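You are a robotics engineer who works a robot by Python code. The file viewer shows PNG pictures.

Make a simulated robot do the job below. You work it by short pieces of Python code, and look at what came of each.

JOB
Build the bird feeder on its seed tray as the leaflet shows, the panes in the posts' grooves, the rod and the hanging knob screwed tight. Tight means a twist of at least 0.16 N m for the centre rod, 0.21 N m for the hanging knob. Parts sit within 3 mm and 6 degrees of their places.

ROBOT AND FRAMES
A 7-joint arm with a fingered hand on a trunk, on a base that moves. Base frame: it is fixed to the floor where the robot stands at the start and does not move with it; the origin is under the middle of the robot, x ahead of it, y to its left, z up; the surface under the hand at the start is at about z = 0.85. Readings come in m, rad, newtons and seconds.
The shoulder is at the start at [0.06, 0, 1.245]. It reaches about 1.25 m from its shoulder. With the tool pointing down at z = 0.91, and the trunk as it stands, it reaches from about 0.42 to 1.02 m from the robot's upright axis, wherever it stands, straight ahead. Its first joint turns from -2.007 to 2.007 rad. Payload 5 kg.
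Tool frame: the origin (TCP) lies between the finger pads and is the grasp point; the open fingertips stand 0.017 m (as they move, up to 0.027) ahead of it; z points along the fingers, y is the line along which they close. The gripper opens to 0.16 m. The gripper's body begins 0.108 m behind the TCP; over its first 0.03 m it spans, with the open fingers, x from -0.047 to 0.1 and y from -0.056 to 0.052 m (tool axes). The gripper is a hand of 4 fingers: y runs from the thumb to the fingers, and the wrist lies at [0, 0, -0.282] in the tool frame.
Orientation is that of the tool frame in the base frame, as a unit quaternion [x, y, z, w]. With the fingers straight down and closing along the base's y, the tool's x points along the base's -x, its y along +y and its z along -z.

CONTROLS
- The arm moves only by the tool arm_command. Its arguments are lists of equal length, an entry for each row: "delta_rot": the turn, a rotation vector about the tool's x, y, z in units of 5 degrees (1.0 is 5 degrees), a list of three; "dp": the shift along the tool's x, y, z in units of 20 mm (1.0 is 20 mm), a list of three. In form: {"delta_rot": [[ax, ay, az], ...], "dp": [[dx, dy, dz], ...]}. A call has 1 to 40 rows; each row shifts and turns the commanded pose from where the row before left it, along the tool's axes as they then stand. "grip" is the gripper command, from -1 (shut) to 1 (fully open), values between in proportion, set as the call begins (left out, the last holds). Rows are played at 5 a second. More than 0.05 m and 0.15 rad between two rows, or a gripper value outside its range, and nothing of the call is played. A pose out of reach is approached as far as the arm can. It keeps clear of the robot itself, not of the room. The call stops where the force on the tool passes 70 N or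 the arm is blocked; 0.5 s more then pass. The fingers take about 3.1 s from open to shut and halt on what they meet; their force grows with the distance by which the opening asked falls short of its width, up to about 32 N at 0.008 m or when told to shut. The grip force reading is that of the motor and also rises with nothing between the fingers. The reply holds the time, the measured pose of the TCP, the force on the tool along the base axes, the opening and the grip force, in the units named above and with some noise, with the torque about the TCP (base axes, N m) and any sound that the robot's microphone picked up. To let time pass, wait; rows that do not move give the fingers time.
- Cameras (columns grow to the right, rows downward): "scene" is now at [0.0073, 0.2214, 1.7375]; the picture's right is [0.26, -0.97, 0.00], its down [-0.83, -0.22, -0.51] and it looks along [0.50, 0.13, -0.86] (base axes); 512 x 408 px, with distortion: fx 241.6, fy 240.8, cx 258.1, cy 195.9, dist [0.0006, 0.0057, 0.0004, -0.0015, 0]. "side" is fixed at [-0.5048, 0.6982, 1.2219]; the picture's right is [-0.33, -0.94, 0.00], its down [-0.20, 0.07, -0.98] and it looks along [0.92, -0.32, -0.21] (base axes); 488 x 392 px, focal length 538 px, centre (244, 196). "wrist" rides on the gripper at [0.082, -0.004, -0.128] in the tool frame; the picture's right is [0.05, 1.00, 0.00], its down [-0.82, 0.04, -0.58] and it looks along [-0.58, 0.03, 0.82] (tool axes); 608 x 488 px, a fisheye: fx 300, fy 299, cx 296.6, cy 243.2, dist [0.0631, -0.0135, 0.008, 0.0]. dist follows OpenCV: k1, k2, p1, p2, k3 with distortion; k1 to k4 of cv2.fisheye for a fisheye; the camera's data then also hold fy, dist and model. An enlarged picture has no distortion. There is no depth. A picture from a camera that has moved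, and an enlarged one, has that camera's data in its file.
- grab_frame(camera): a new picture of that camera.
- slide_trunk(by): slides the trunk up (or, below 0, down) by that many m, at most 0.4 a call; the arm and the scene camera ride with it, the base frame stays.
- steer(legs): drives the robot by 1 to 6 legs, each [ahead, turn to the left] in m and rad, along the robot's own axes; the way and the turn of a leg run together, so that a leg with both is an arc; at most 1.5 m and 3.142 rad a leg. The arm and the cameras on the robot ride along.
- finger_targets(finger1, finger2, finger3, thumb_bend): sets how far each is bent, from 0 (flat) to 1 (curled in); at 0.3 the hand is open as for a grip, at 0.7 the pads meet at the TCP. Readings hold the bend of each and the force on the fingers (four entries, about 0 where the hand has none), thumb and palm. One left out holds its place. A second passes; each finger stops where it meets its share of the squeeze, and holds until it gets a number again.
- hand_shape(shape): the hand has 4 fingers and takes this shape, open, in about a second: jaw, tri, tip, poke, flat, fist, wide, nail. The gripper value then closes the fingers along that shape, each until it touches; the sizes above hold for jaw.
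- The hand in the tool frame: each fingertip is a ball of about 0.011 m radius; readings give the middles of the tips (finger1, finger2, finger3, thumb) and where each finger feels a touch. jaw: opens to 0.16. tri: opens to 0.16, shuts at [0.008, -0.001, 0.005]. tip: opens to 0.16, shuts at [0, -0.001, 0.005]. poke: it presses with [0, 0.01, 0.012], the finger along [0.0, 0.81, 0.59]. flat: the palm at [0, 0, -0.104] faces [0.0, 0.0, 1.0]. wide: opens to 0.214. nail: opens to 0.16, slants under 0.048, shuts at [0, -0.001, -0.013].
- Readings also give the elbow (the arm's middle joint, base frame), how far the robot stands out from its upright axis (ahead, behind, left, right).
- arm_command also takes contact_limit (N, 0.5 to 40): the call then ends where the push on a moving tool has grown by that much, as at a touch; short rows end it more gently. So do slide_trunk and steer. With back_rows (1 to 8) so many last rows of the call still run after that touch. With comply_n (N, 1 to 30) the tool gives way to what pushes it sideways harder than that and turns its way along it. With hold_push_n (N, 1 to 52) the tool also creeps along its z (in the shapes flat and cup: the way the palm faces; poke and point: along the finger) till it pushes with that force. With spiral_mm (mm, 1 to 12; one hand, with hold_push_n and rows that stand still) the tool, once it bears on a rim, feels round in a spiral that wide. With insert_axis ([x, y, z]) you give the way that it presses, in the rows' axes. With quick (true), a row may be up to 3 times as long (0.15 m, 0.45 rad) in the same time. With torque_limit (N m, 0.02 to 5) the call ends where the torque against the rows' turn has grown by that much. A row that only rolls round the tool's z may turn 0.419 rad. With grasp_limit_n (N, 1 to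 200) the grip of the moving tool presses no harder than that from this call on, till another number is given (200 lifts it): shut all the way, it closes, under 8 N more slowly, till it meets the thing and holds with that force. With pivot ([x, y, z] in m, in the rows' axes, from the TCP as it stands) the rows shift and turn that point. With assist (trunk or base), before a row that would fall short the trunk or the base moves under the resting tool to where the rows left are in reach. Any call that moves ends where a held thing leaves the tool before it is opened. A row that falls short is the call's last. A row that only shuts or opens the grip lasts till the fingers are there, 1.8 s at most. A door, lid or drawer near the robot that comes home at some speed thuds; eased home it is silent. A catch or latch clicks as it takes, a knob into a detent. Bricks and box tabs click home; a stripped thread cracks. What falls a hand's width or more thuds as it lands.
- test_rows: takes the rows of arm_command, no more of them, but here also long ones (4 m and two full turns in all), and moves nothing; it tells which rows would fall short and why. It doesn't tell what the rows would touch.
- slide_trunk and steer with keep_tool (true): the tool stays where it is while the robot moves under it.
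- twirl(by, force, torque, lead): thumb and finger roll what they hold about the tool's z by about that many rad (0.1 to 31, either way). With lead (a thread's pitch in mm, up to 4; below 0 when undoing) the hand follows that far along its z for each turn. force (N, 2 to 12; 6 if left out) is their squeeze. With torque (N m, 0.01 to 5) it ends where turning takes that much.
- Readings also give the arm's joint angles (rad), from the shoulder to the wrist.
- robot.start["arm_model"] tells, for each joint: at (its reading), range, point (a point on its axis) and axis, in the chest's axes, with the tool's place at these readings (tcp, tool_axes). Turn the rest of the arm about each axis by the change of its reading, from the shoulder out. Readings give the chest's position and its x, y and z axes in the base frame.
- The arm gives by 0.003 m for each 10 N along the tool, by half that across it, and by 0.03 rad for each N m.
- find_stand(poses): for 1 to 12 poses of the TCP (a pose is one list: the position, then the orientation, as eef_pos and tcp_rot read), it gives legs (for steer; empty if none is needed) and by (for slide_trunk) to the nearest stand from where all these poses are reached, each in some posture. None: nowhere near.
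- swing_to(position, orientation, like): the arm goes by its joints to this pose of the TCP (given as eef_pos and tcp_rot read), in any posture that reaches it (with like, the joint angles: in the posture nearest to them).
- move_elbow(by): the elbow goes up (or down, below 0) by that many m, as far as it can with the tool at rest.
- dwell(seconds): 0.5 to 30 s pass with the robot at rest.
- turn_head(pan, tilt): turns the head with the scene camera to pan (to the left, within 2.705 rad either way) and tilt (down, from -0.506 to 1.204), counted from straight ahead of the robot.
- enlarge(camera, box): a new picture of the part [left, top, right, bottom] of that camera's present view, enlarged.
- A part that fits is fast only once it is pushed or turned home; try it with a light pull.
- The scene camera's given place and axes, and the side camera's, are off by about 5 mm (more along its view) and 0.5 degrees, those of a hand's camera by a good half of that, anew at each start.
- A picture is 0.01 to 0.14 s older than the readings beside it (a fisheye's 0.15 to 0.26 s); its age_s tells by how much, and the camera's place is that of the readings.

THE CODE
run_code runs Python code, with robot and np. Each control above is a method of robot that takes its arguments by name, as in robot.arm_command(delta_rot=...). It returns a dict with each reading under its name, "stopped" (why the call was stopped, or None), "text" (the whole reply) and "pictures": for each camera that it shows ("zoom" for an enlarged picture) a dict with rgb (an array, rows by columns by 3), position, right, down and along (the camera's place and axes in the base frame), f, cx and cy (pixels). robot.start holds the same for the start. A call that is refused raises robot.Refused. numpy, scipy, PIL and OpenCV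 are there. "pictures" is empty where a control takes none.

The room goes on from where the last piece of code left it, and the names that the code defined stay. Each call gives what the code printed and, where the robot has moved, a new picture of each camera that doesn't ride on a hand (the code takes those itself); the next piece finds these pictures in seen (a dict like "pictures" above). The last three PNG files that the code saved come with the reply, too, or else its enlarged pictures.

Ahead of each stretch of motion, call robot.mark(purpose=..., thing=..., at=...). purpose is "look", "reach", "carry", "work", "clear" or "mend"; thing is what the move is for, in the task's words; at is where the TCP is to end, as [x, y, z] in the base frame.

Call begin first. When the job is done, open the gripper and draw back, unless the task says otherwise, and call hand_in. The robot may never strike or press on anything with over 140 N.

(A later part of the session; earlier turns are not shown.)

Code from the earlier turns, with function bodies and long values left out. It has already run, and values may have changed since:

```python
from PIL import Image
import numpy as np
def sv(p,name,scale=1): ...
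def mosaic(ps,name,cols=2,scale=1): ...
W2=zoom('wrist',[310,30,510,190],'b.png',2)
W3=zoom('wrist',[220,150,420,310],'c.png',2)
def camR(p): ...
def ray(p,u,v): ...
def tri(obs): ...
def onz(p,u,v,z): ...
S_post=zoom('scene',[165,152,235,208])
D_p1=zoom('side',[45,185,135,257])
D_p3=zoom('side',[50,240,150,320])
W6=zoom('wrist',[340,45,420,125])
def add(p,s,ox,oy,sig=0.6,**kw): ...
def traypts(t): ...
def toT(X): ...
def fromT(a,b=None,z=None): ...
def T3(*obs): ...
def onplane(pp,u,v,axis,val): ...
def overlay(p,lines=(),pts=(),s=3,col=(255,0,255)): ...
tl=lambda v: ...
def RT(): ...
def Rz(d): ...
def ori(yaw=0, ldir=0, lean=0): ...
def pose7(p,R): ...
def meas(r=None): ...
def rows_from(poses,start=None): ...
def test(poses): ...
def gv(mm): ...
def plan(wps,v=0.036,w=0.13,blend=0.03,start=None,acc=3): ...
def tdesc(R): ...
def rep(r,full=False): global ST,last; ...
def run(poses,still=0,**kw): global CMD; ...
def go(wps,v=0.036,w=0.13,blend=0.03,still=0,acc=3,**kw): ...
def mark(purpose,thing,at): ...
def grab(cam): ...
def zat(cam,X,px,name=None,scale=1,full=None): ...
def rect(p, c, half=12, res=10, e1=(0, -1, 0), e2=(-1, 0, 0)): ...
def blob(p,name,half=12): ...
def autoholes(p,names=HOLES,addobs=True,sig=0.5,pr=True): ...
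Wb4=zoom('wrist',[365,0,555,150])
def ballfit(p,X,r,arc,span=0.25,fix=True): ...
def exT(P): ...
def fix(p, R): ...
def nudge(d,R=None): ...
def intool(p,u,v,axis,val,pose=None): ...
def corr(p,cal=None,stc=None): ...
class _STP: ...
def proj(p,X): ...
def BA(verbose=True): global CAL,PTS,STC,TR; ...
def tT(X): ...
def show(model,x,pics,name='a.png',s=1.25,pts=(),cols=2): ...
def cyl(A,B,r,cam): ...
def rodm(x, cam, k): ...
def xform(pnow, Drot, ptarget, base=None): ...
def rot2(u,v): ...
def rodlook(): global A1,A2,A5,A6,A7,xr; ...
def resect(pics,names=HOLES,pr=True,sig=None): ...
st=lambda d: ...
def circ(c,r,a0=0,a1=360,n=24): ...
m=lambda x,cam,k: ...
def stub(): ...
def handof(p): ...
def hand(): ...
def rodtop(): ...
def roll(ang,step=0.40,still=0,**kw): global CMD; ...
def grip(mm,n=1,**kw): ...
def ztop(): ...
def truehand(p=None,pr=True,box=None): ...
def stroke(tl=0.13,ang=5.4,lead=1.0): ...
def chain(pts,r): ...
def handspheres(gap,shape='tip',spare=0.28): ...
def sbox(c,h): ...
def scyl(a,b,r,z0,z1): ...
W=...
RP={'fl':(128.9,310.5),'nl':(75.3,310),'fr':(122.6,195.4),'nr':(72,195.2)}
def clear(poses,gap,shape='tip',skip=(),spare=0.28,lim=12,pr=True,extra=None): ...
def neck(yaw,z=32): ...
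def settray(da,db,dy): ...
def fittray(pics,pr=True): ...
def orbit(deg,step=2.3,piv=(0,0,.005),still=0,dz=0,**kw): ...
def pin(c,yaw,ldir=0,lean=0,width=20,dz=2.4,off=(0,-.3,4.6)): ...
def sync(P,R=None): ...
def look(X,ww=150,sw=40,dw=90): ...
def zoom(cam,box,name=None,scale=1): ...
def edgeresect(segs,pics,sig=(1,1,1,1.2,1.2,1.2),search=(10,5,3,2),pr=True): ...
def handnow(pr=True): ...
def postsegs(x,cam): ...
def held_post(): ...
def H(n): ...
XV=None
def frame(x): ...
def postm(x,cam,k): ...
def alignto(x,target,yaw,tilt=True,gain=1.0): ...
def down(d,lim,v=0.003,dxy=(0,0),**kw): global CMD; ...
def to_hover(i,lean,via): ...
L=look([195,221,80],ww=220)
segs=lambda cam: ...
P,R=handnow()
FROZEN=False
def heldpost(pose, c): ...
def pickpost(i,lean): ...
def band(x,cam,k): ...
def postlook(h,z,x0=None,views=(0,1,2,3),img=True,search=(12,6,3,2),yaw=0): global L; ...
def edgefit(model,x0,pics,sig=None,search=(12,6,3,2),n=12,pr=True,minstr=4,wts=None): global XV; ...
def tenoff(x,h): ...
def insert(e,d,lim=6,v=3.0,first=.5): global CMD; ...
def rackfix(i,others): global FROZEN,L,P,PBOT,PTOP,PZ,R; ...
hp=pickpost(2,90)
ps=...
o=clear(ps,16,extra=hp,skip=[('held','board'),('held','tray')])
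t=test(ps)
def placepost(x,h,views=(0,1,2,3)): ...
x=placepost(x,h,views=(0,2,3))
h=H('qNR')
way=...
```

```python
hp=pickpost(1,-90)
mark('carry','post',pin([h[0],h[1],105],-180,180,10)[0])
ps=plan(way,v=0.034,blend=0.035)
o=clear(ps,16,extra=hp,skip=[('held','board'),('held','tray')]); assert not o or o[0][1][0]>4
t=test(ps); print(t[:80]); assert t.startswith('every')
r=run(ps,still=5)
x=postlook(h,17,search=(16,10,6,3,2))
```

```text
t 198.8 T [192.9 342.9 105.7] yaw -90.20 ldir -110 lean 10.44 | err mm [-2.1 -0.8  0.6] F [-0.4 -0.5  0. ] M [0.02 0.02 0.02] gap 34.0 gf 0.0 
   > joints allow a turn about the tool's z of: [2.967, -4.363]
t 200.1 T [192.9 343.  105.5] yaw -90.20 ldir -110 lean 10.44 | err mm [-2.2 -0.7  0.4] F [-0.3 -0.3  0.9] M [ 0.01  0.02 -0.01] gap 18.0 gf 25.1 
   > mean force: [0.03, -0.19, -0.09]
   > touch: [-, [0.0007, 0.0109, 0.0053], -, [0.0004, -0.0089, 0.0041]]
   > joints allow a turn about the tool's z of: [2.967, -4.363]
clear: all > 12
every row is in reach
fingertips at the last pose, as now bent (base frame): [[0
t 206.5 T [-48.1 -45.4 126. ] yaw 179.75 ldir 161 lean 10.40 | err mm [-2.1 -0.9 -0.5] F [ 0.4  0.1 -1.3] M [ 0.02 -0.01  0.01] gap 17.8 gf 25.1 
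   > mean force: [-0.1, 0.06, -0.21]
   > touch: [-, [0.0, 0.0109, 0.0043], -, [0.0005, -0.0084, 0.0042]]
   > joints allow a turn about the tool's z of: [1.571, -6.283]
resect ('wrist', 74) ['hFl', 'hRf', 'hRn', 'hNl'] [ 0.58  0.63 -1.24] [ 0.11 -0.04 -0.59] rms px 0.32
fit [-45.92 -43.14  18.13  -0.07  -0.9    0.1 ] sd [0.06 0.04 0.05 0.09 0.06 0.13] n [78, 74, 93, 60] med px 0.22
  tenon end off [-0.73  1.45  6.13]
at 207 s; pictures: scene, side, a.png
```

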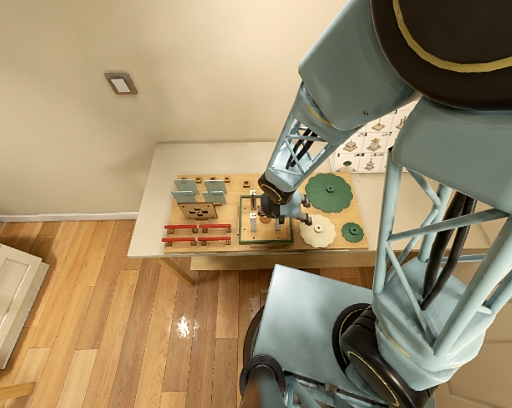

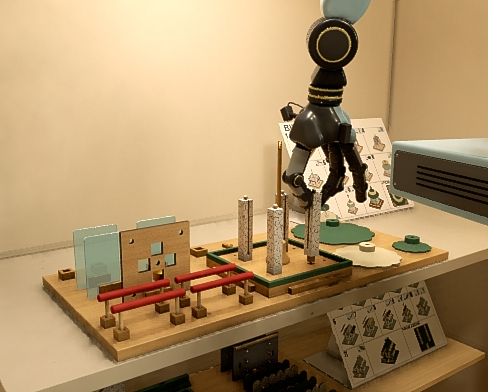

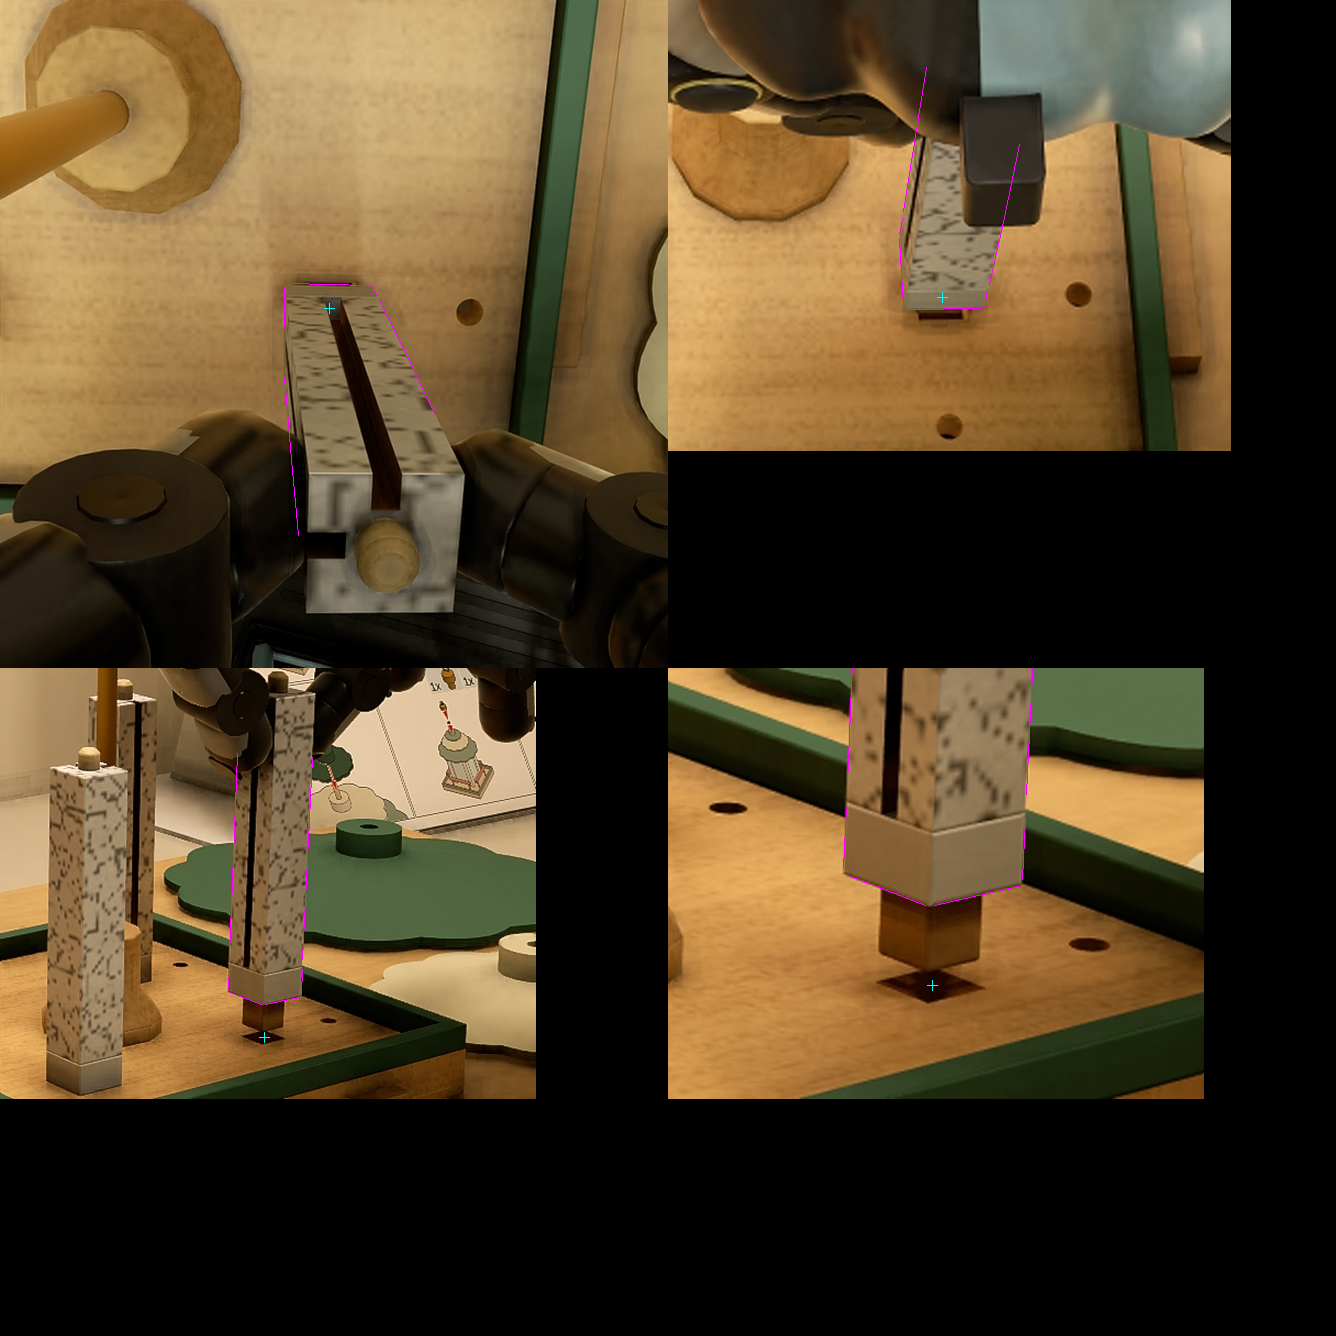

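```python
x=placepost(x,h)
```

```text
t 207.6 T [-47.1 -46.6 122.7] yaw 179.75 ldir 161 lean 10.40 | err mm [-1.9 -0.7  0.7] F [-0.4 -0.2  0.7] M [-0.02 -0.01 -0.01] gap 17.8 gf 25.0 
   > mean force: [-0.02, 0.24, -0.04]
   > touch: [-, [-0.0009, 0.0113, 0.0057], -, [-0.0003, -0.0091, 0.0035]]
   > joints allow a turn about the tool's z of: [1.745, -6.283]
resect ('wrist', 75) ['hFl', 'hRf', 'hRn', 'hNl'] [0.47 0.46 0.6 ] [ 0.26 -0.22  0.05] rms px 0.15
fit [-45.23 -44.71  13.88  -0.01  -0.93   0.21] sd [0.06 0.04 0.05 0.09 0.06 0.13] n [90, 74, 93, 59] med px 0.25
  tenon end off [-0.05 -0.11  1.88]
t 210.0 T [-48.  -46.7 108.3] yaw 179.64 ldir 160 lean 10.53 | err mm [0. 0. 0.] F [ 0.1 -0.4  2. ] M [-0.03 -0.02  0.  ] gap 17.8 gf 24.9 STOP: stopped in row 9: the force on the tool changed by as much as was asked; the commanded pose now lies on the row's line, as far along as the tool got
   > touch: [-, [-0.0001, 0.011, 0.0043], -, [0.0003, -0.0088, 0.004]]
   > joints allow a turn about the tool's z of: [2.094, -6.283]
   > stopped in row 9: the force on the tool changed by as much as was asked; the commanded pose now lies on the row's line, as far along as the tool got
   went down 14.4
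resect ('wrist', 76) ['hFl', 'hRf', 'hRn', 'hNl'] [-0.49  1.09 -0.23] [0.29 0.18 0.22] rms px 0.21
fit [-45.01 -44.29   0.06  -0.05  -0.54   0.17] sd [0.05 0.04 0.04 0.08 0.06 0.13] n [81, 61, 95, 60] med px 0.16
  tenon end off [  0.18   0.23 -11.94]
at 210 s; pictures: scene, side, a.png
```

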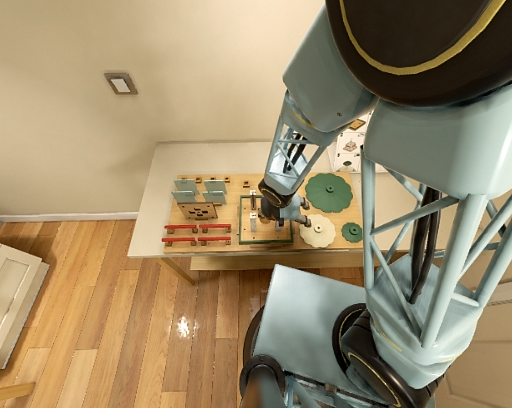

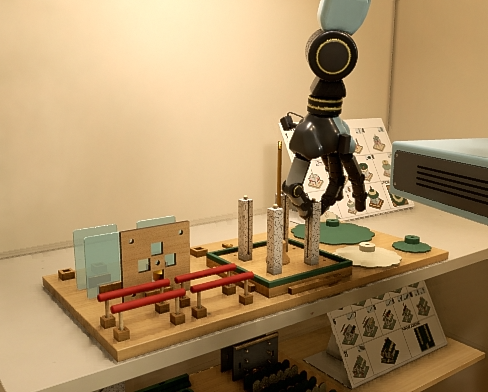

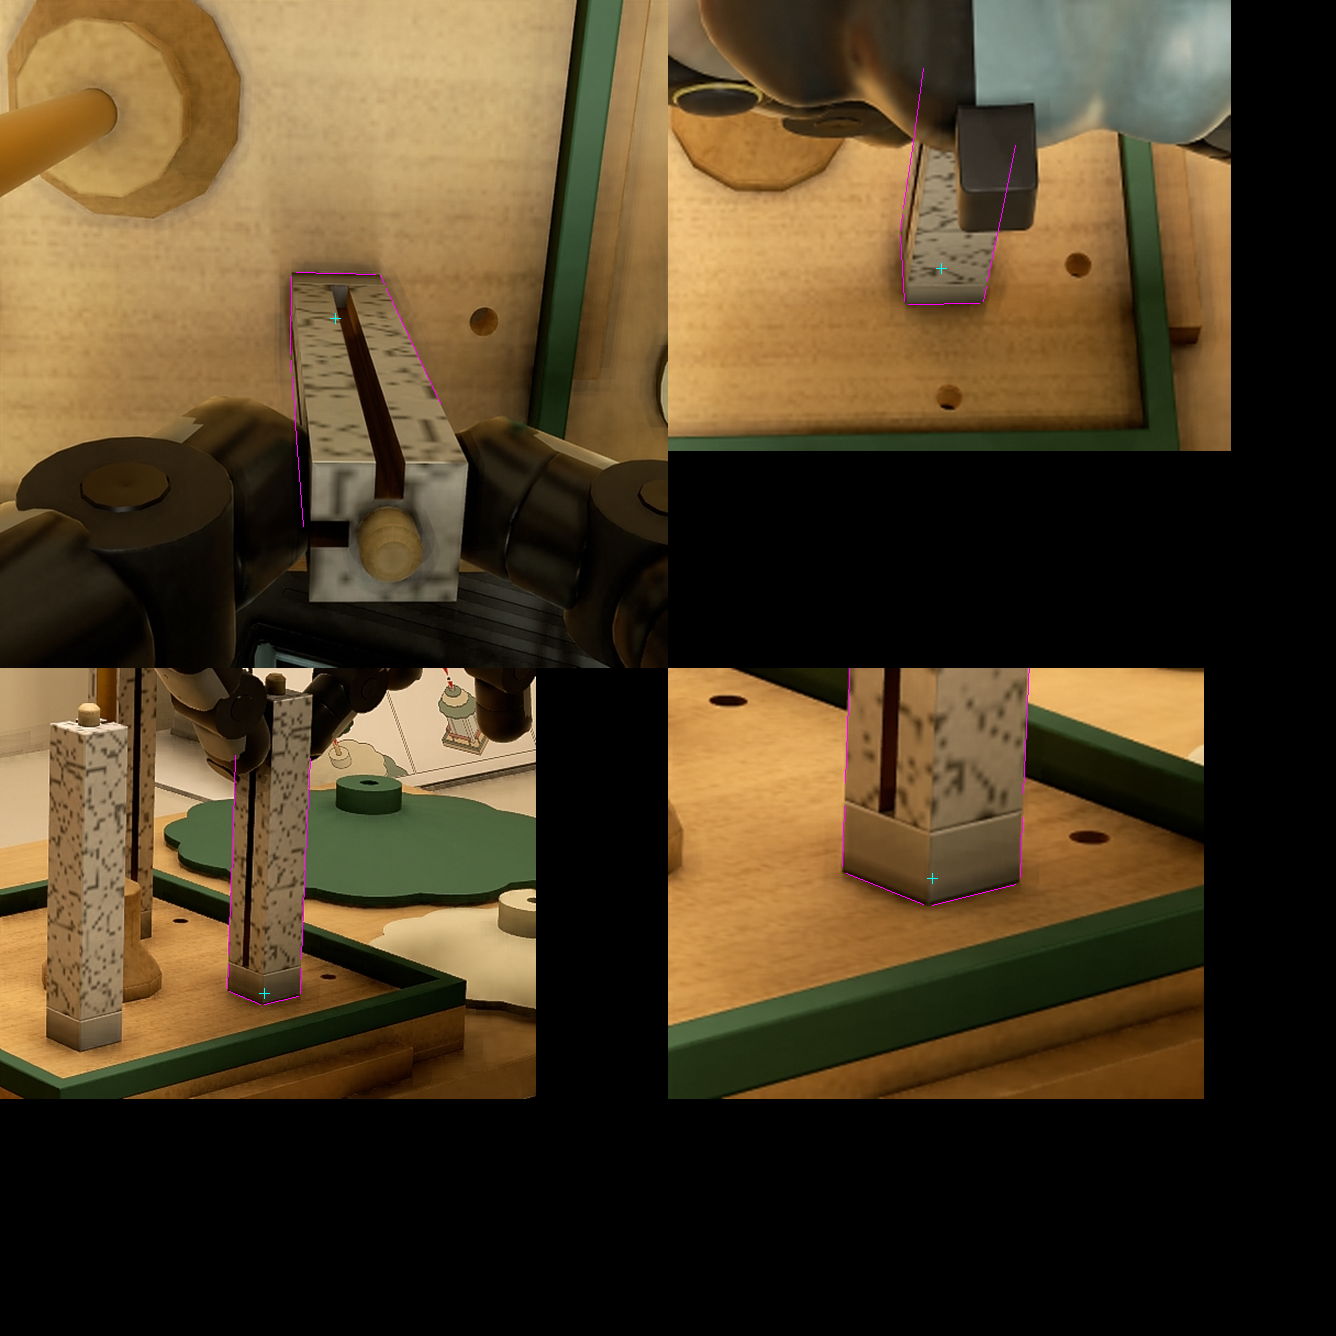

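```python
mark('clear','post',nudge([0,0,45])[0])
r=grip(36); W['postNR']=sbox([-45,-45,63.5],[10,10,63.5])
PW,PH,PT,PC=39.6,53.5,1.5,3.0
def panem(x,cam,k,edges='LRT'):
    # x: centre of bottom edge, tilts, yaw (0: normal along a); optional w,h,t
    c,M=frame(x[:6]); w,hh,t=(x[6:9] if len(x)>6 else (PW,PH,PT)); f=lambda *v:c+M@np.array(v,float)
    cv_,Mv=frame(XV[:6] if XV is not None and not FROZEN else x[:6]); lc=(cam-cv_)@Mv; S=[]; sn=1 if lc[0]>0 else -1
    for sb,nm in ((1,'L'),(-1,'R')):
        if nm not in PEDGE: continue
        faces=(sn,-sn) if sb*lc[1]>w else (sn,)
        for s in faces: S.append((f(s*t,sb*w,5),f(s*t,sb*w,hh))); S.append((f(s*t,sb*w,hh),f(s*t,sb*w,2*hh-5)))
    if 'T' in PEDGE:
        for s in (1,-1): S.append((f(s*t,-w+5,2*hh),f(s*t,w-5,2*hh)))
    if 'B' in PEDGE: S.append((f(sn*t,-w+4,0),f(sn*t,-w+18,0))); S.append((f(sn*t,w-18,0),f(sn*t,w-4,0)))
    return S
PEDGE='LRT'; RPANE={}
for n,pics in (('fr',[W2,W3,Wb4,S_post]),('nr',[W2,W6,Wb4,S_post]),('fl',[W2,Wb4,S_post,D_p1]),('nl',[W2,Wb4,S_post,D_p1,D_p3])):
    RPANE[n]=edgefit(panem,[RP[n][0],RP[n][1],-18.3,0,0,0,39.6,53.7,1.5],pics,sig=[3,3,.1,2,.1,1,1,1,.3],search=(5,3,2))
show(panem,RPANE['fl'],[W2,Wb4,S_post,D_p1])
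im,_=rect(L[0],[-45,-45,120],half=14,res=20); Image.fromarray(im).save('b.png')
```

```text
t 211.7 T [-47.9 -46.6 108. ] yaw 179.64 ldir 160 lean 10.53 | err mm [-2.7 -0.8  0.4] F [0.5 0.3 0.3] M [-0.02 -0.   -0.02] gap 36.0 gf 0.0 
   > mean force: [0.09, -0.24, 0.71]
   > joints allow a turn about the tool's z of: [2.094, -6.283]
fit [125.16 195.07 -18.3   -1.72   0.01  -0.05  39.38  53.56   1.48] sd [0.14 0.11 0.1  0.1  0.08 0.09 0.07 0.13 0.04] n [96, 96, 95, 89] med px 0.13
fit [ 75.14 194.96 -18.3   -1.77  -0.07  -0.05  39.46  53.61   1.47] sd [0.1  0.1  0.1  0.06 0.07 0.06 0.06 0.11 0.03] n [87, 73, 92, 94] med px 0.14
fit [124.89 309.74 -18.3    1.85   0.    -0.05  39.4   53.49   1.51] sd [0.14 0.11 0.1  0.09 0.08 0.08 0.05 0.07 0.05] n [95, 93, 75, 56] med px 0.21
fit [ 75.05 309.77 -18.3    0.02   0.02  -0.01  39.33  53.49   1.52] sd [0.09 0.09 0.1  0.06 0.06 0.06 0.05 0.06 0.03] n [96, 96, 82, 39, 50] med px 0.16
at 212 s; pictures: scene, side, a.png, b.png
```

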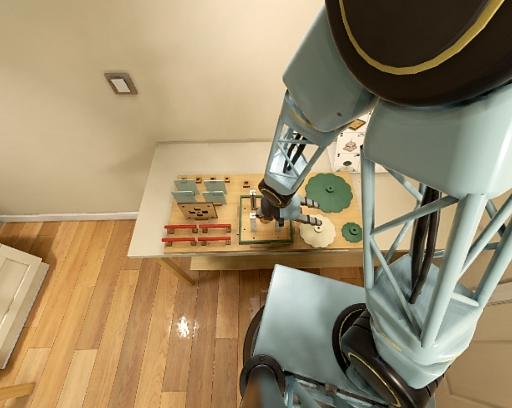

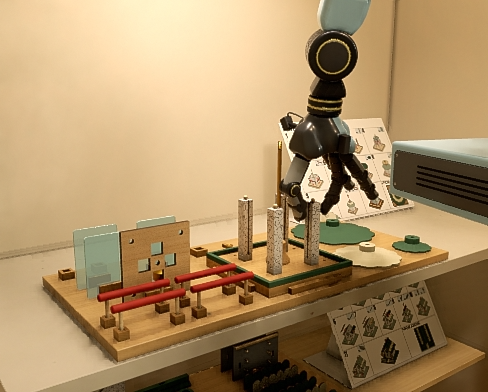

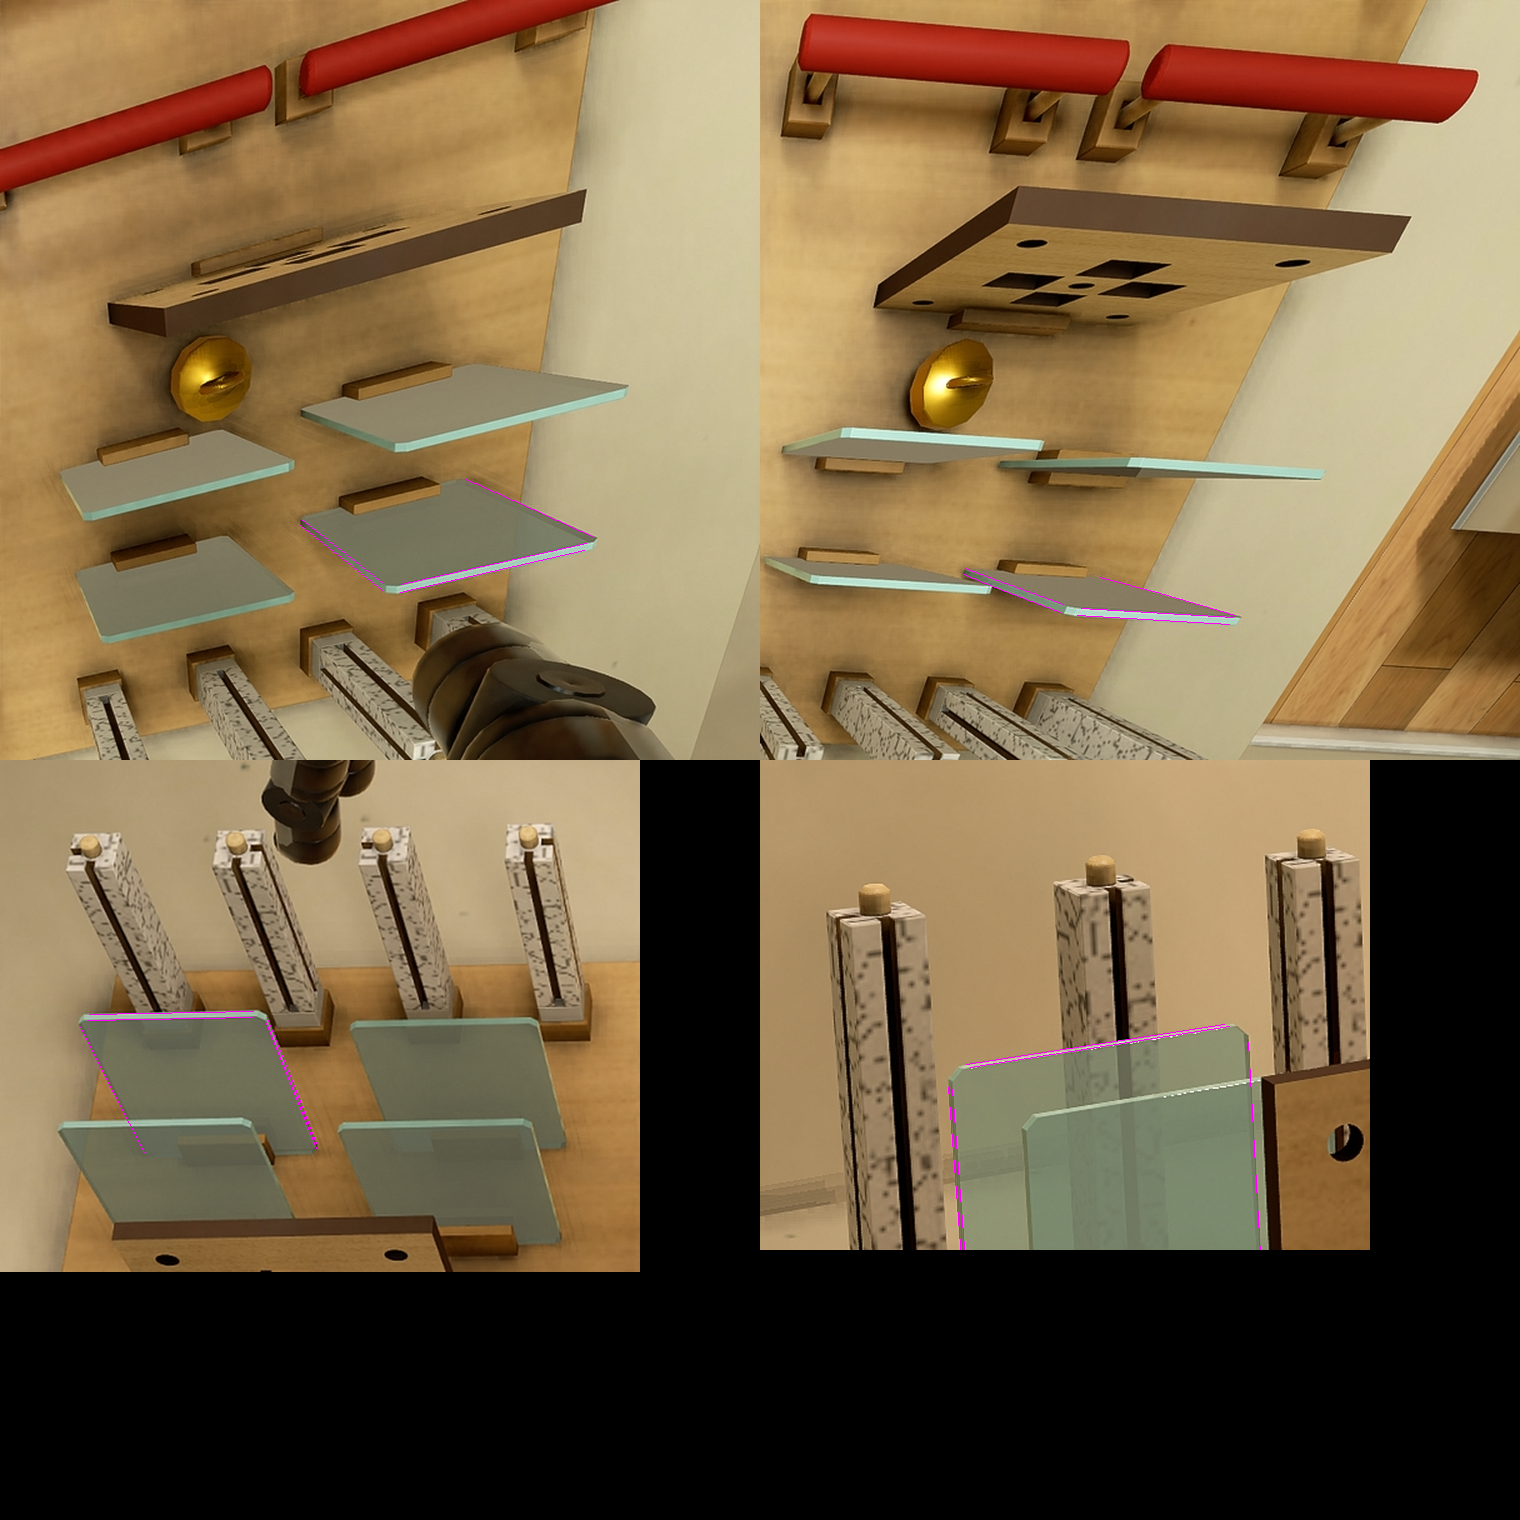

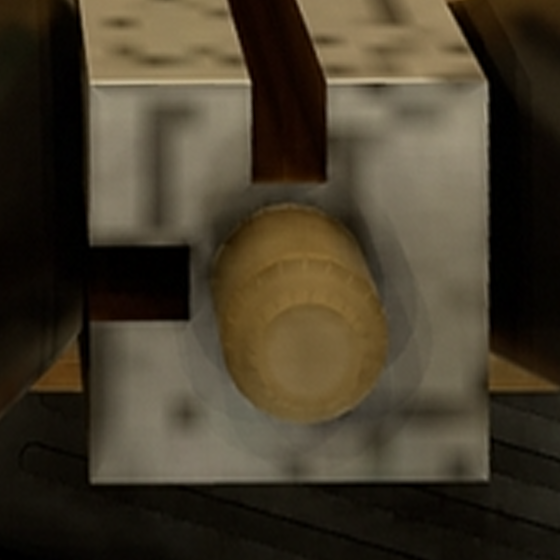

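```python
PW,PH=39.4,53.5
def handspheres(gap,shape='tip',spare=0.28):
    t=np.clip(gap/160,0,1); S={}
    def fin(x,kind):
        if kind=='tip': P=[(35,-110),(47+23*t**1.1,-52-6*t),(29+55*t,-11-7*t),(11+gap/2,5.5)]
        elif kind=='rest': P=[(35,-110),(71,-58),(87,-20),(95,4)]
        else: P=[(35,-110),(76,-62),(104,-32),(124,-14)]
        return chain([(x,y,z) for y,z in P],[13,13,12,11])
    S['f2']=fin(0,'tip')
    for n,x in (('f1',30),('f3',-30)): S[n]=fin(x,'tip') if shape=='jaw' else fin(x,'rest')+fin(x,'flat') if spare>0.1 else fin(x,'flat')
    P=[(-37,-108),(-53-19*t,-53-2*t),(-27-61*t,-18),(-13-gap/2,4)]
    S['th']=chain([(0,y,z) for y,z in P],[15,17,14,13])
    S['palm']=[np.array([x,y,z,12]) for x in np.linspace(-35,35,6) for y in np.linspace(-44,40,7) for z in (-116,-135,-155)]
    S['wrist']=chain([(0,0,-167),(0,0,-215),(0,0,-240),(0,0,-290)],[34,34,48,55])
    S['cam']=chain([(55,-4,-135),(86,-4,-132)],[9,17])
    return {k:np.array(v) for k,v in S.items()}
LEAN=45
def ppin(c,yaw,ldir,lean=None): return pin(c,yaw,ldir,LEAN if lean is None else lean,width=3,dz=2.4,off=(0,-.2,4.6))
SIDE={'F':((45,0),-90),'L':((0,45),0),'N':((-45,0),90),'R':((0,-45),-180)}
JOB=[('fl',90,'R'),('fr',90,'F'),('nl',90,'N'),('nr',-90,'L')]
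Wsave=dict(W)
for n,ld,s in JOB:
    a,b=RPANE[n][:2]; g=ppin([a,b,78.7],-90,ld); print(n,'pick',end=' '); clear([g],18,skip=['rackpane'+n],spare=0); print('   held',end=' '); clear([g],0,skip=['rackpane'+n]); del W['rackpane'+n]
    (ca,cb),yw=SIDE[s]; pl=[ppin([ca,cb,z],yw,ld+yw+90) for z in np.arange(219,108,-10)]
    print('   place',end=' '); clear(pl,0); print('   open',end=' '); clear(pl,9,spare=0)
    W['pane'+s]=sbox([ca,cb,65.5],[1.5 if ca else 39,1.5 if cb else 39,53.5])
    mid=ppin([120,0,232],(yw-90)/2,ld+(yw+90)/2)
    print('   ',test([ppin([a,b,200],-90,ld),g,ppin([a,b,232],-90,ld),mid,pl[0],pl[-1]])[:200].split('\n')[0])
W=Wsave
```

```text
fl pick clear: [('th', 'rackpanenl', -4.3, 0)]
   held clear: [('th', 'rackpanenl', -0.9, 0)]
   place clear: [('th', 'rod', 2.4, 11), ('th', 'postFL', 11.5, 11)]
   open clear: [('th', 'rod', 0.6, 11), ('th', 'postFL', 10.7, 11)]
    every row is in reach
fr pick clear: [('th', 'rackpanenr', -2.1, 0)]
   held clear: [('th', 'rackpanenr', 1.0, 0)]
   place clear: [('th', 'rod', 2.4, 11), ('th', 'postNL', 11.5, 11)]
   open clear: [('th', 'rod', 0.6, 11), ('th', 'postNL', 10.7, 11)]
    every row is in reach
nl pick clear: [('th', 'rackceil', 6.7, 0)]
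   held clear: [('th', 'rackceil', 10.0, 0)]
   place clear: [('th', 'rod', 2.4, 11), ('th', 'paneR', 8.0, 11), ('th', 'postFR', 11.5, 11)]
   open clear: [('th', 'rod', 0.6, 11), ('th', 'paneR', 8.0, 11), ('th', 'postFR', 10.7, 11)]
    would fall short: row 5, 6 (row 5: joint 4, 5 at its end (1 is at the shoulder); short by 0.141 m and 1.361 rad; another posture of the arm reaches the last pose; with assist the robot looks for a pla
nr pick clear: [('th', 'rackceil', 4.1, 0), ('wrist', 'rod', 4.4, 0)]
   held clear: [('wrist', 'rod', 4.4, 0), ('th', 'rackceil', 7.2, 0)]
   place clear: [('th', 'rod', 2.4, 11), ('th', 'paneF', 8.0, 11), ('th', 'postFR', 11.5, 11)]
   open clear: [('th', 'rod', 0.6, 11), ('th', 'paneF', 8.0, 11), ('th', 'postFR', 10.7, 11)]
    every row is in reach
at 212 s; pictures: scene, side
```

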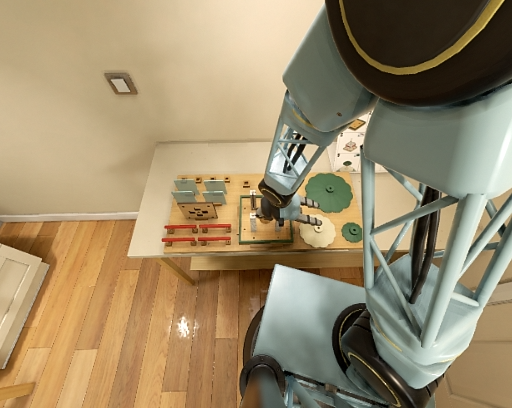

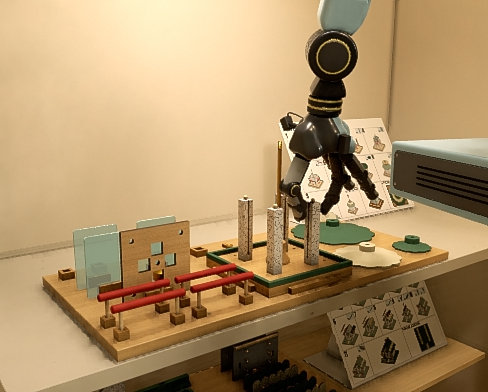

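```python
PD=7 # pinch below the top edge
ZP=-18.3+107-PD; ZS=12+107-PD; ZH=122+107-PD
JOB={'fl':((90,0),'R',0),'fr':((90,0),'F',90),'nl':((90,40),'N',-90),'nr':((-90,38),'L',0)}
LEAN=55
Wsave=dict(W)
def panepath(n):
    (ld,ln),s,pd=JOB[n]; a,b=RPANE[n][:2]; (ca,cb),yw=SIDE[s]; up=ppin([a,b,ZP+45],-90,ld,ln)
    if s=='R': mid=[ppin([150,b-60,200],-100,60,15),ppin([125,10,240],-135,20,35),ppin([40,-70,240],-175,0,52)]
    if s=='F': mid=[ppin([a-10,b-60,225],-90,90,25),ppin([60,30,240],-90,90,50)]
    if s=='N': yw=-270; mid=[ppin([110,b-40,225],-100,80,25),ppin([120,10,245],-150,0,25),ppin([10,-100,245],-210,-50,35),ppin([-60,-40,242],-262,-85,52)]
    if s=='L': mid=[ppin([a,b-5,225],-80,-80,30),ppin([25,90,242],-15,-10,50)]
    return [up]+mid+[ppin([ca,cb,ZH+14],yw,pd),ppin([ca,cb,ZH+1],yw,pd)],yw
for n,((ld,ln),s,pd) in JOB.items():
    a,b=RPANE[n][:2]; g=ppin([a,b,ZP],-90,ld,ln); print(n,'pick',end=' '); clear([g],14,skip=['rackpane'+n],spare=0); print('   held',end=' '); clear([g],0,skip=['rackpane'+n]); del W['rackpane'+n]
    way,yw=panepath(n); (ca,cb),_=SIDE[s]; pl=[ppin([ca,cb,z],yw,pd) for z in np.arange(ZH,ZS-1,-10)]
    ps=plan(way,start=g); print('   carry',len(ps),end=' '); clear(ps,0)
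    print('   place',end=' '); clear(pl,0); print('   open',end=' '); clear(pl,9,spare=0)
    W['pane'+s]=sbox([ca,cb,65.5],[1.5 if ca else 39,1.5 if cb else 39,53.5])
    print('   ',test([nudge([0,0,130]),ppin([a,b,200],-90,ld,ln),g]+way+[pl[-1]])[:260].split('\n')[0])
W=Wsave
```

```text
fl pick clear: [('th', 'rackpanenl', 3.9, 0)]
   held clear: [('th', 'rackpanenl', 7.8, 0)]
   carry 20 clear: [('th', 'rod', 4.9, 19)]
   place clear: [('th', 'rod', 4.7, 11), ('th', 'postFL', 9.1, 11), ('f2', 'postFR', 11.3, 11)]
   open clear: [('th', 'rod', 2.1, 11), ('th', 'postFL', 8.2, 11)]
    every row is in reach
fr pick clear: [('th', 'rackpanenr', 6.6, 0)]
   held clear: [('th', 'rackpanenr', 10.3, 0)]
   carry 12 clear: [('th', 'rod', 4.9, 11)]
   place clear: [('th', 'rod', 4.7, 11), ('th', 'postNL', 9.1, 11), ('f2', 'postFL', 11.3, 11)]
   open clear: [('th', 'rod', 2.1, 11), ('th', 'postNL', 8.2, 11)]
    every row is in reach
nl pick clear: [('th', 'rackceil', 6.0, 0)]
   held clear: [('th', 'rackceil', 8.3, 0)]
   carry 31 clear: [('th', 'rod', 4.9, 30), ('th', 'rackceil', 11.2, 0)]
   place clear: [('th', 'paneR', 3.3, 11), ('th', 'rod', 4.7, 11), ('th', 'postFR', 9.1, 11), ('f2', 'postNR', 11.3, 11)]
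   open clear: [('th', 'rod', 2.1, 11), ('th', 'paneR', 3.3, 11), ('th', 'postFR', 8.2, 11)]
    every row is in reach
nr pick clear: [('th', 'rackceil', 2.4, 0)]
   held clear: [('th', 'rackceil', 5.0, 0)]
   carry 18 clear: [('th', 'rod', 4.9, 17), ('th', 'rackceil', 9.2, 0)]
   place clear: [('th', 'paneF', 3.3, 11), ('th', 'rod', 4.7, 11), ('th', 'postFR', 9.1, 11), ('f2', 'postFL', 11.3, 11)]
   open clear: [('th', 'rod', 2.1, 11), ('th', 'paneF', 3.3, 11), ('th', 'postFR', 8.2, 11)]
    every row is in reach
at 212 s; pictures: scene, side
```

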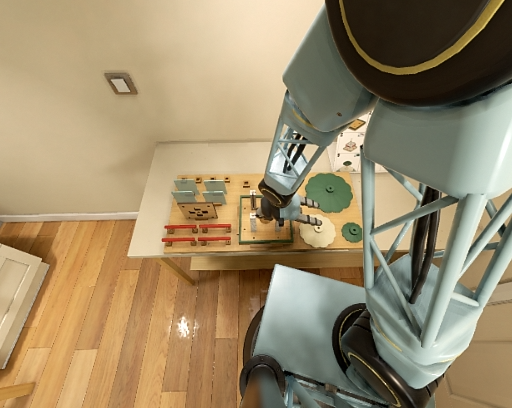

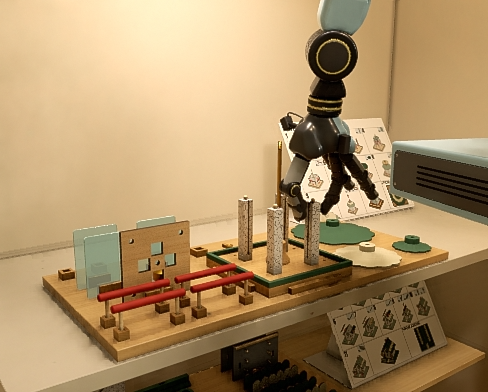

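```python
JOB={'fl':((90,0),'N',-90),'fr':((90,0),'R',0),'nr':((-90,40),'L',0),'nl':((90,40),'F',90)}
def panetop(n):
    c,M=frame(RPANE[n][:6]); return c+M@[0,0,107-PD]
def pickpose(n,dz=0):
    (ld,ln),s,pd=JOB[n]; t=panetop(n); a=(t[0]+RPANE[n][0])/2
    return ppin([a,RPANE[n][1],ZP+dz],-90,ld,ln)
ps1=plan([nudge([0,0,42])],v=0.03,acc=2)
clear(ps1,36,spare=0)
way=[nudge([0,0,42]),pin([-50,-50,270],-165,180,6),pin([40,120,262],-120,180,3),pickpose('fl',75),pickpose('fl',28)]
ps=plan(way,v=0.04,blend=0.03); clear(ps[:4],36,spare=0); clear(ps[4:],36,spare=0); print(len(ps),test(ps)[:40])
mark('reach','pane',pickpose('fl')[0])
r=run(ps[:5]+ps[5:] if 0 else ps[:4]) if 0 else None
```

```text
clear: [('th', 'postNR', 6.9, 0), ('f2', 'postNR', 9.0, 0)]
clear: [('th', 'postNR', 6.9, 0), ('f2', 'postNR', 9.0, 0)]
clear: all > 12
20 every row is in reach
fingertips at the
at 212 s; pictures: scene, side
```

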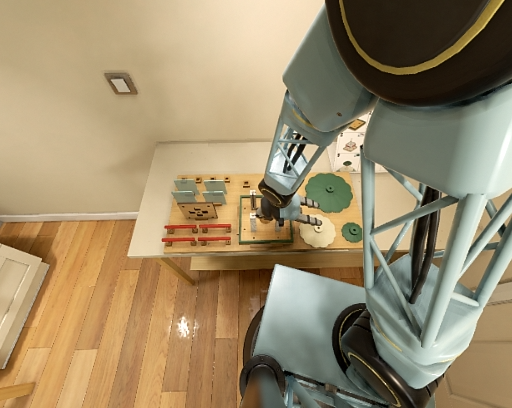

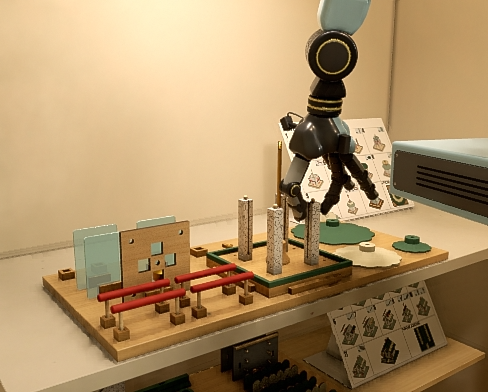

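```python
r=run(ps,still=4)
def ceilsegs(cam):
    a0,a1,b0,b1,z=11.3,18.9,188.5,312.3,105.8
    return [(np.array([a0,b0+3,z]),np.array([a0,b1-3,z])),(np.array([a1,b0+3,z]),np.array([a1,b1-3,z]))]
def panefix(names,ceil=False,n0=None,px=300):
    global P,R,L,FROZEN,PEDGE
    c=RPANE[names[0]]
    L=[zat('wrist',fromT(c[0]-15,c[1],70),px)]; FROZEN=True; PEDGE='LRT'
    def segs(cam):
        S=[]
        for n in names:
            x=RPANE[n][:6]; S+=panem(x,cam,0); c,M=frame(x); f=lambda *v:c+M@np.array(v,float)
            S+=[(f(-1.2,sb*PW,104),f(1.2,sb*PW,104)) for sb in (1,-1) if sb*((cam-c)@M)[1]<PW]
        return S+(ceilsegs(cam) if ceil else [])
    edgeresect(segs,L,search=(10,6,4,3,2)); P,R=handnow()
    overlay(L[0],[tT(np.array(s)) for s in segs(toT(corr(L[0])['position']))],s=1.7).save('a.png'); FROZEN=False
panefix(['fl','nl','fr','nr'])
```

```text
t 216.7 T [124.6 309.6 113.4] yaw -90.24 ldir -179 lean 5.92 | err mm [-1.6 -0.2 -0.9] F [-0.   0.2 -0.1] M [-0.04  0.    0.04] gap 35.9 gf 0.1 
   > mean force: [0.1, -0.27, -0.27]
   > joints allow a turn about the tool's z of: [2.967, -4.538]
fit [ 1.2  -0.77 -0.16  0.8   1.06  1.6 ] sd [0.06 0.11 0.19 1.07 0.78 0.47] n [340] med px 0.23
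  true hand [126.29 309.57 113.48] yaw -89.97 ldir -179 lean 5.79 | cam-read [125.09 310.34 113.63] | cmd [126.23 309.74 114.3 ] yaw -90.00 ldir -180 lean 5.96
at 217 s; pictures: scene, side, a.png
```

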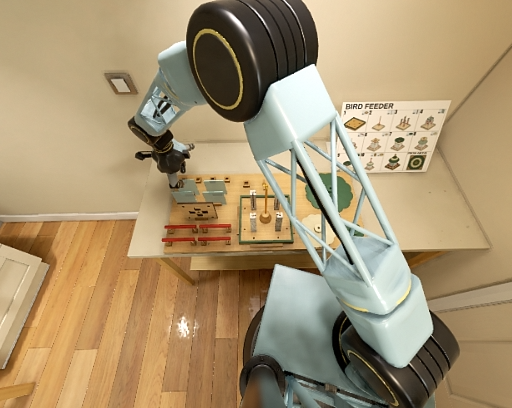

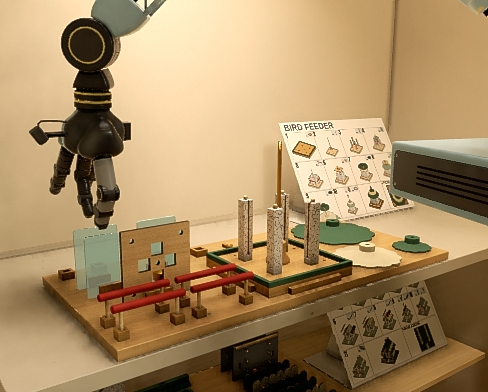

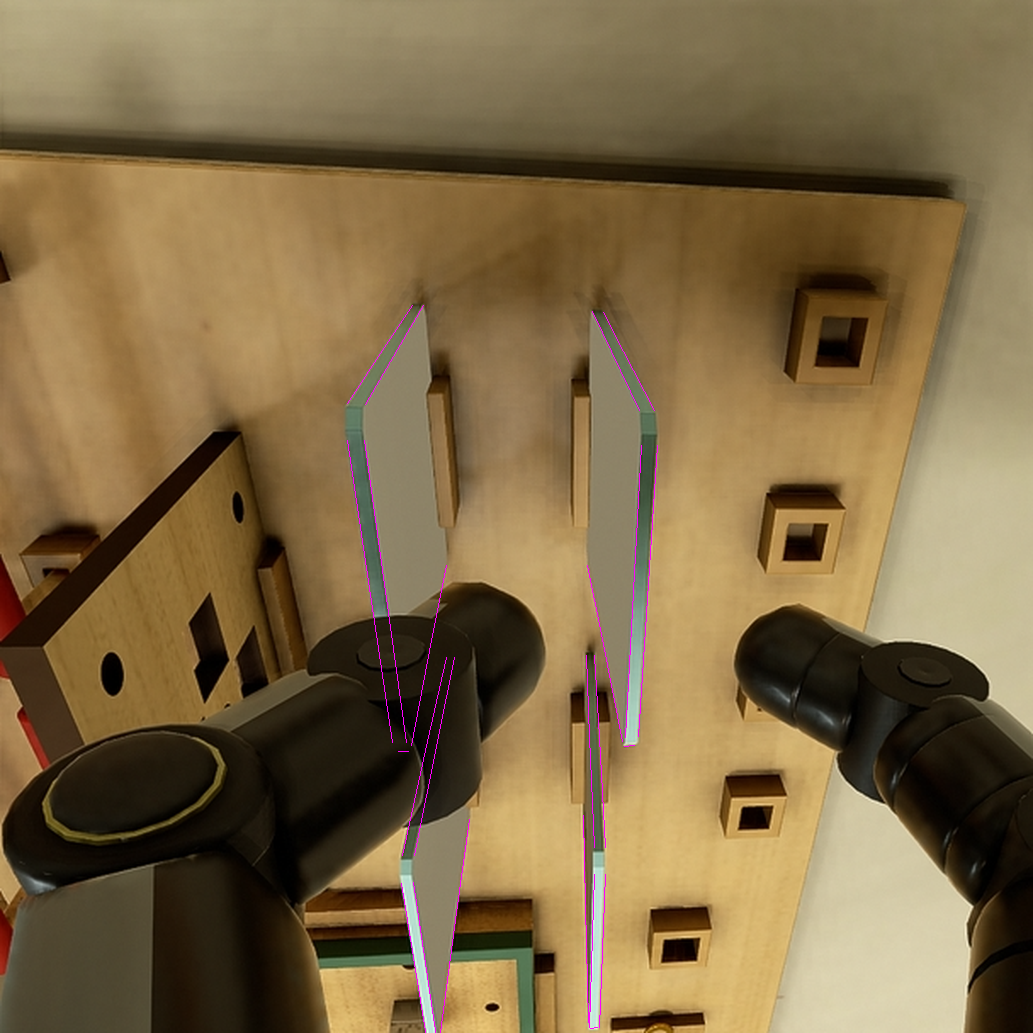

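```python
def pickpane(n,force=15):
    sync(P,R); g=pickpose(n)
    go([g],v=0.008,acc=3,grip=gv(14)); r=grip(0,grasp_limit_n=force); W.pop('rackpane'+n,None); return r
r=pickpane('fl'); print(r['text'])
a,b=RPANE['fl'][:2]
mark('carry','pane',ppin([-45,0,ZS],-270,-90)[0])
r=go([ppin([a+1,b,ZP+45],-90,90,0),ppin([a+25,b-50,195],-95,85,20)],v=0.02,w=0.08,blend=0.01,still=3)
def panelook(x0,search=(16,10,6,3,2),views='wsd',sig=(6,6,3,5,5,3),img=True,edges='LRTB'):
    global L,PEDGE
    PEDGE=edges; c=np.array(x0[:3],float); L=[]
    if 'w' in views: L.append(zat('wrist',tT(c+[0,0,40]),260))
    if 's' in views: L.append(zat('scene',tT(c+[0,0,50]),55))
    if 'd' in views: L.append(zat('side',tT(c+[0,0,50]),110))
    x=edgefit(panem,x0,L,sig=sig,search=search)
    if img: show(panem,x,L,s=1.2)
    return x
x=panelook([a+25,b-50,95,0,0,-5],search=(25,16,10,6,3,2))
```

```text
t 218.4 T [124.3 308.8  86.7] yaw -90.15 ldir -180 lean 6.40 | err mm [-1.9 -0.9  0.4] F [ 0.5  0.6 -0.1] M [-0.02 -0.03 -0.03] gap 14.0 gf 0.1 
   > joints allow a turn about the tool's z of: [2.967, -4.538]
t 219.5 T [124.4 308.7  86.6] yaw -90.15 ldir -180 lean 6.40 | err mm [-1.9 -1.   0.3] F [-0.   0.3 -0.7] M [0.01 0.01 0.01] gap 0.0 gf 14.8 
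   > mean force: [0.15, 0.01, 0.29]
   > touch: [-, [0.0001, 0.0004, 0.005], -, [-0.0001, -0.0026, 0.0046]]
   > joints allow a turn about the tool's z of: [2.967, -4.538]
t: 219.5
eef_pos: [0.4354, 0.6468, 0.9732]
tcp_rot: [0.598, 0.799, 0.045, 0.033]
force: [-0.1, 0.3, -0.7]
mean force: [0.15, 0.01, 0.29]
moment: [0.01, 0.01, 0.01]
finger_gap: 0.0
gripper_force: 14.8
shape: tip
bend: [0.05, 0.71, 0.05, 0.7]
finger forces: [0.0, 9.3, 0.1, 0.1, 9.2, 0.0]
fingertips: [[0.0295, 0.121, -0.011], [0.0002, 0.0089, 0.0056], [-0.0297, 0.1204, -0.01], [-0.0006, -0.012, 0.004]]
touch: [-, [0.0001, 0.0004, 0.005], -, [-0.0001, -0.0026, 0.0046]]
joint angles: [-0.951, 0.794, 0.178, 1.618, -0.326, 0.684, 1.033]
elbow: [0.2771, 0.3208, 1.5642]
joints allow a turn about the tool's z of: [2.967, -4.538]
trunk travel left (down, up): [-0.599, 0.391]
robot x, y, heading: [0.0017, -0.0008, -0.001]
stands out: [0.575, 0.31, 0.746, 0.35]
chest position: [-0.0, 0.0003, 1.2442]
chest axes: [[1.0, 0.0, -0.0001], [0.0, 1.0, -0.0004], [0.0001, 0.0004, 1.0]]
head pan, tilt: [0.26, 1.031]
t 222.0 T [146.6 261.  200.3] yaw -93.97 ldir 103 lean 20.95 | err mm [-3.1 -0.3  1. ] F [ 0.  -0.2 -0.2] M [ 0.   -0.02  0.01] gap 0.2 gf 15.1 
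   > mean force: [-0.12, -0.16, 0.02]
   > touch: [-, [-0.0001, 0.0013, 0.0051], -, [0.0004, -0.0012, 0.0046]]
   > joints allow a turn about the tool's z of: [2.793, -4.538]
fit [144.65 226.64 101.76   2.5   19.62  -5.04] sd [0.07 0.09 0.08 0.06 0.1  0.08] n [106, 106, 87] med px 0.25
at 222 s; pictures: scene, side, a.png
```

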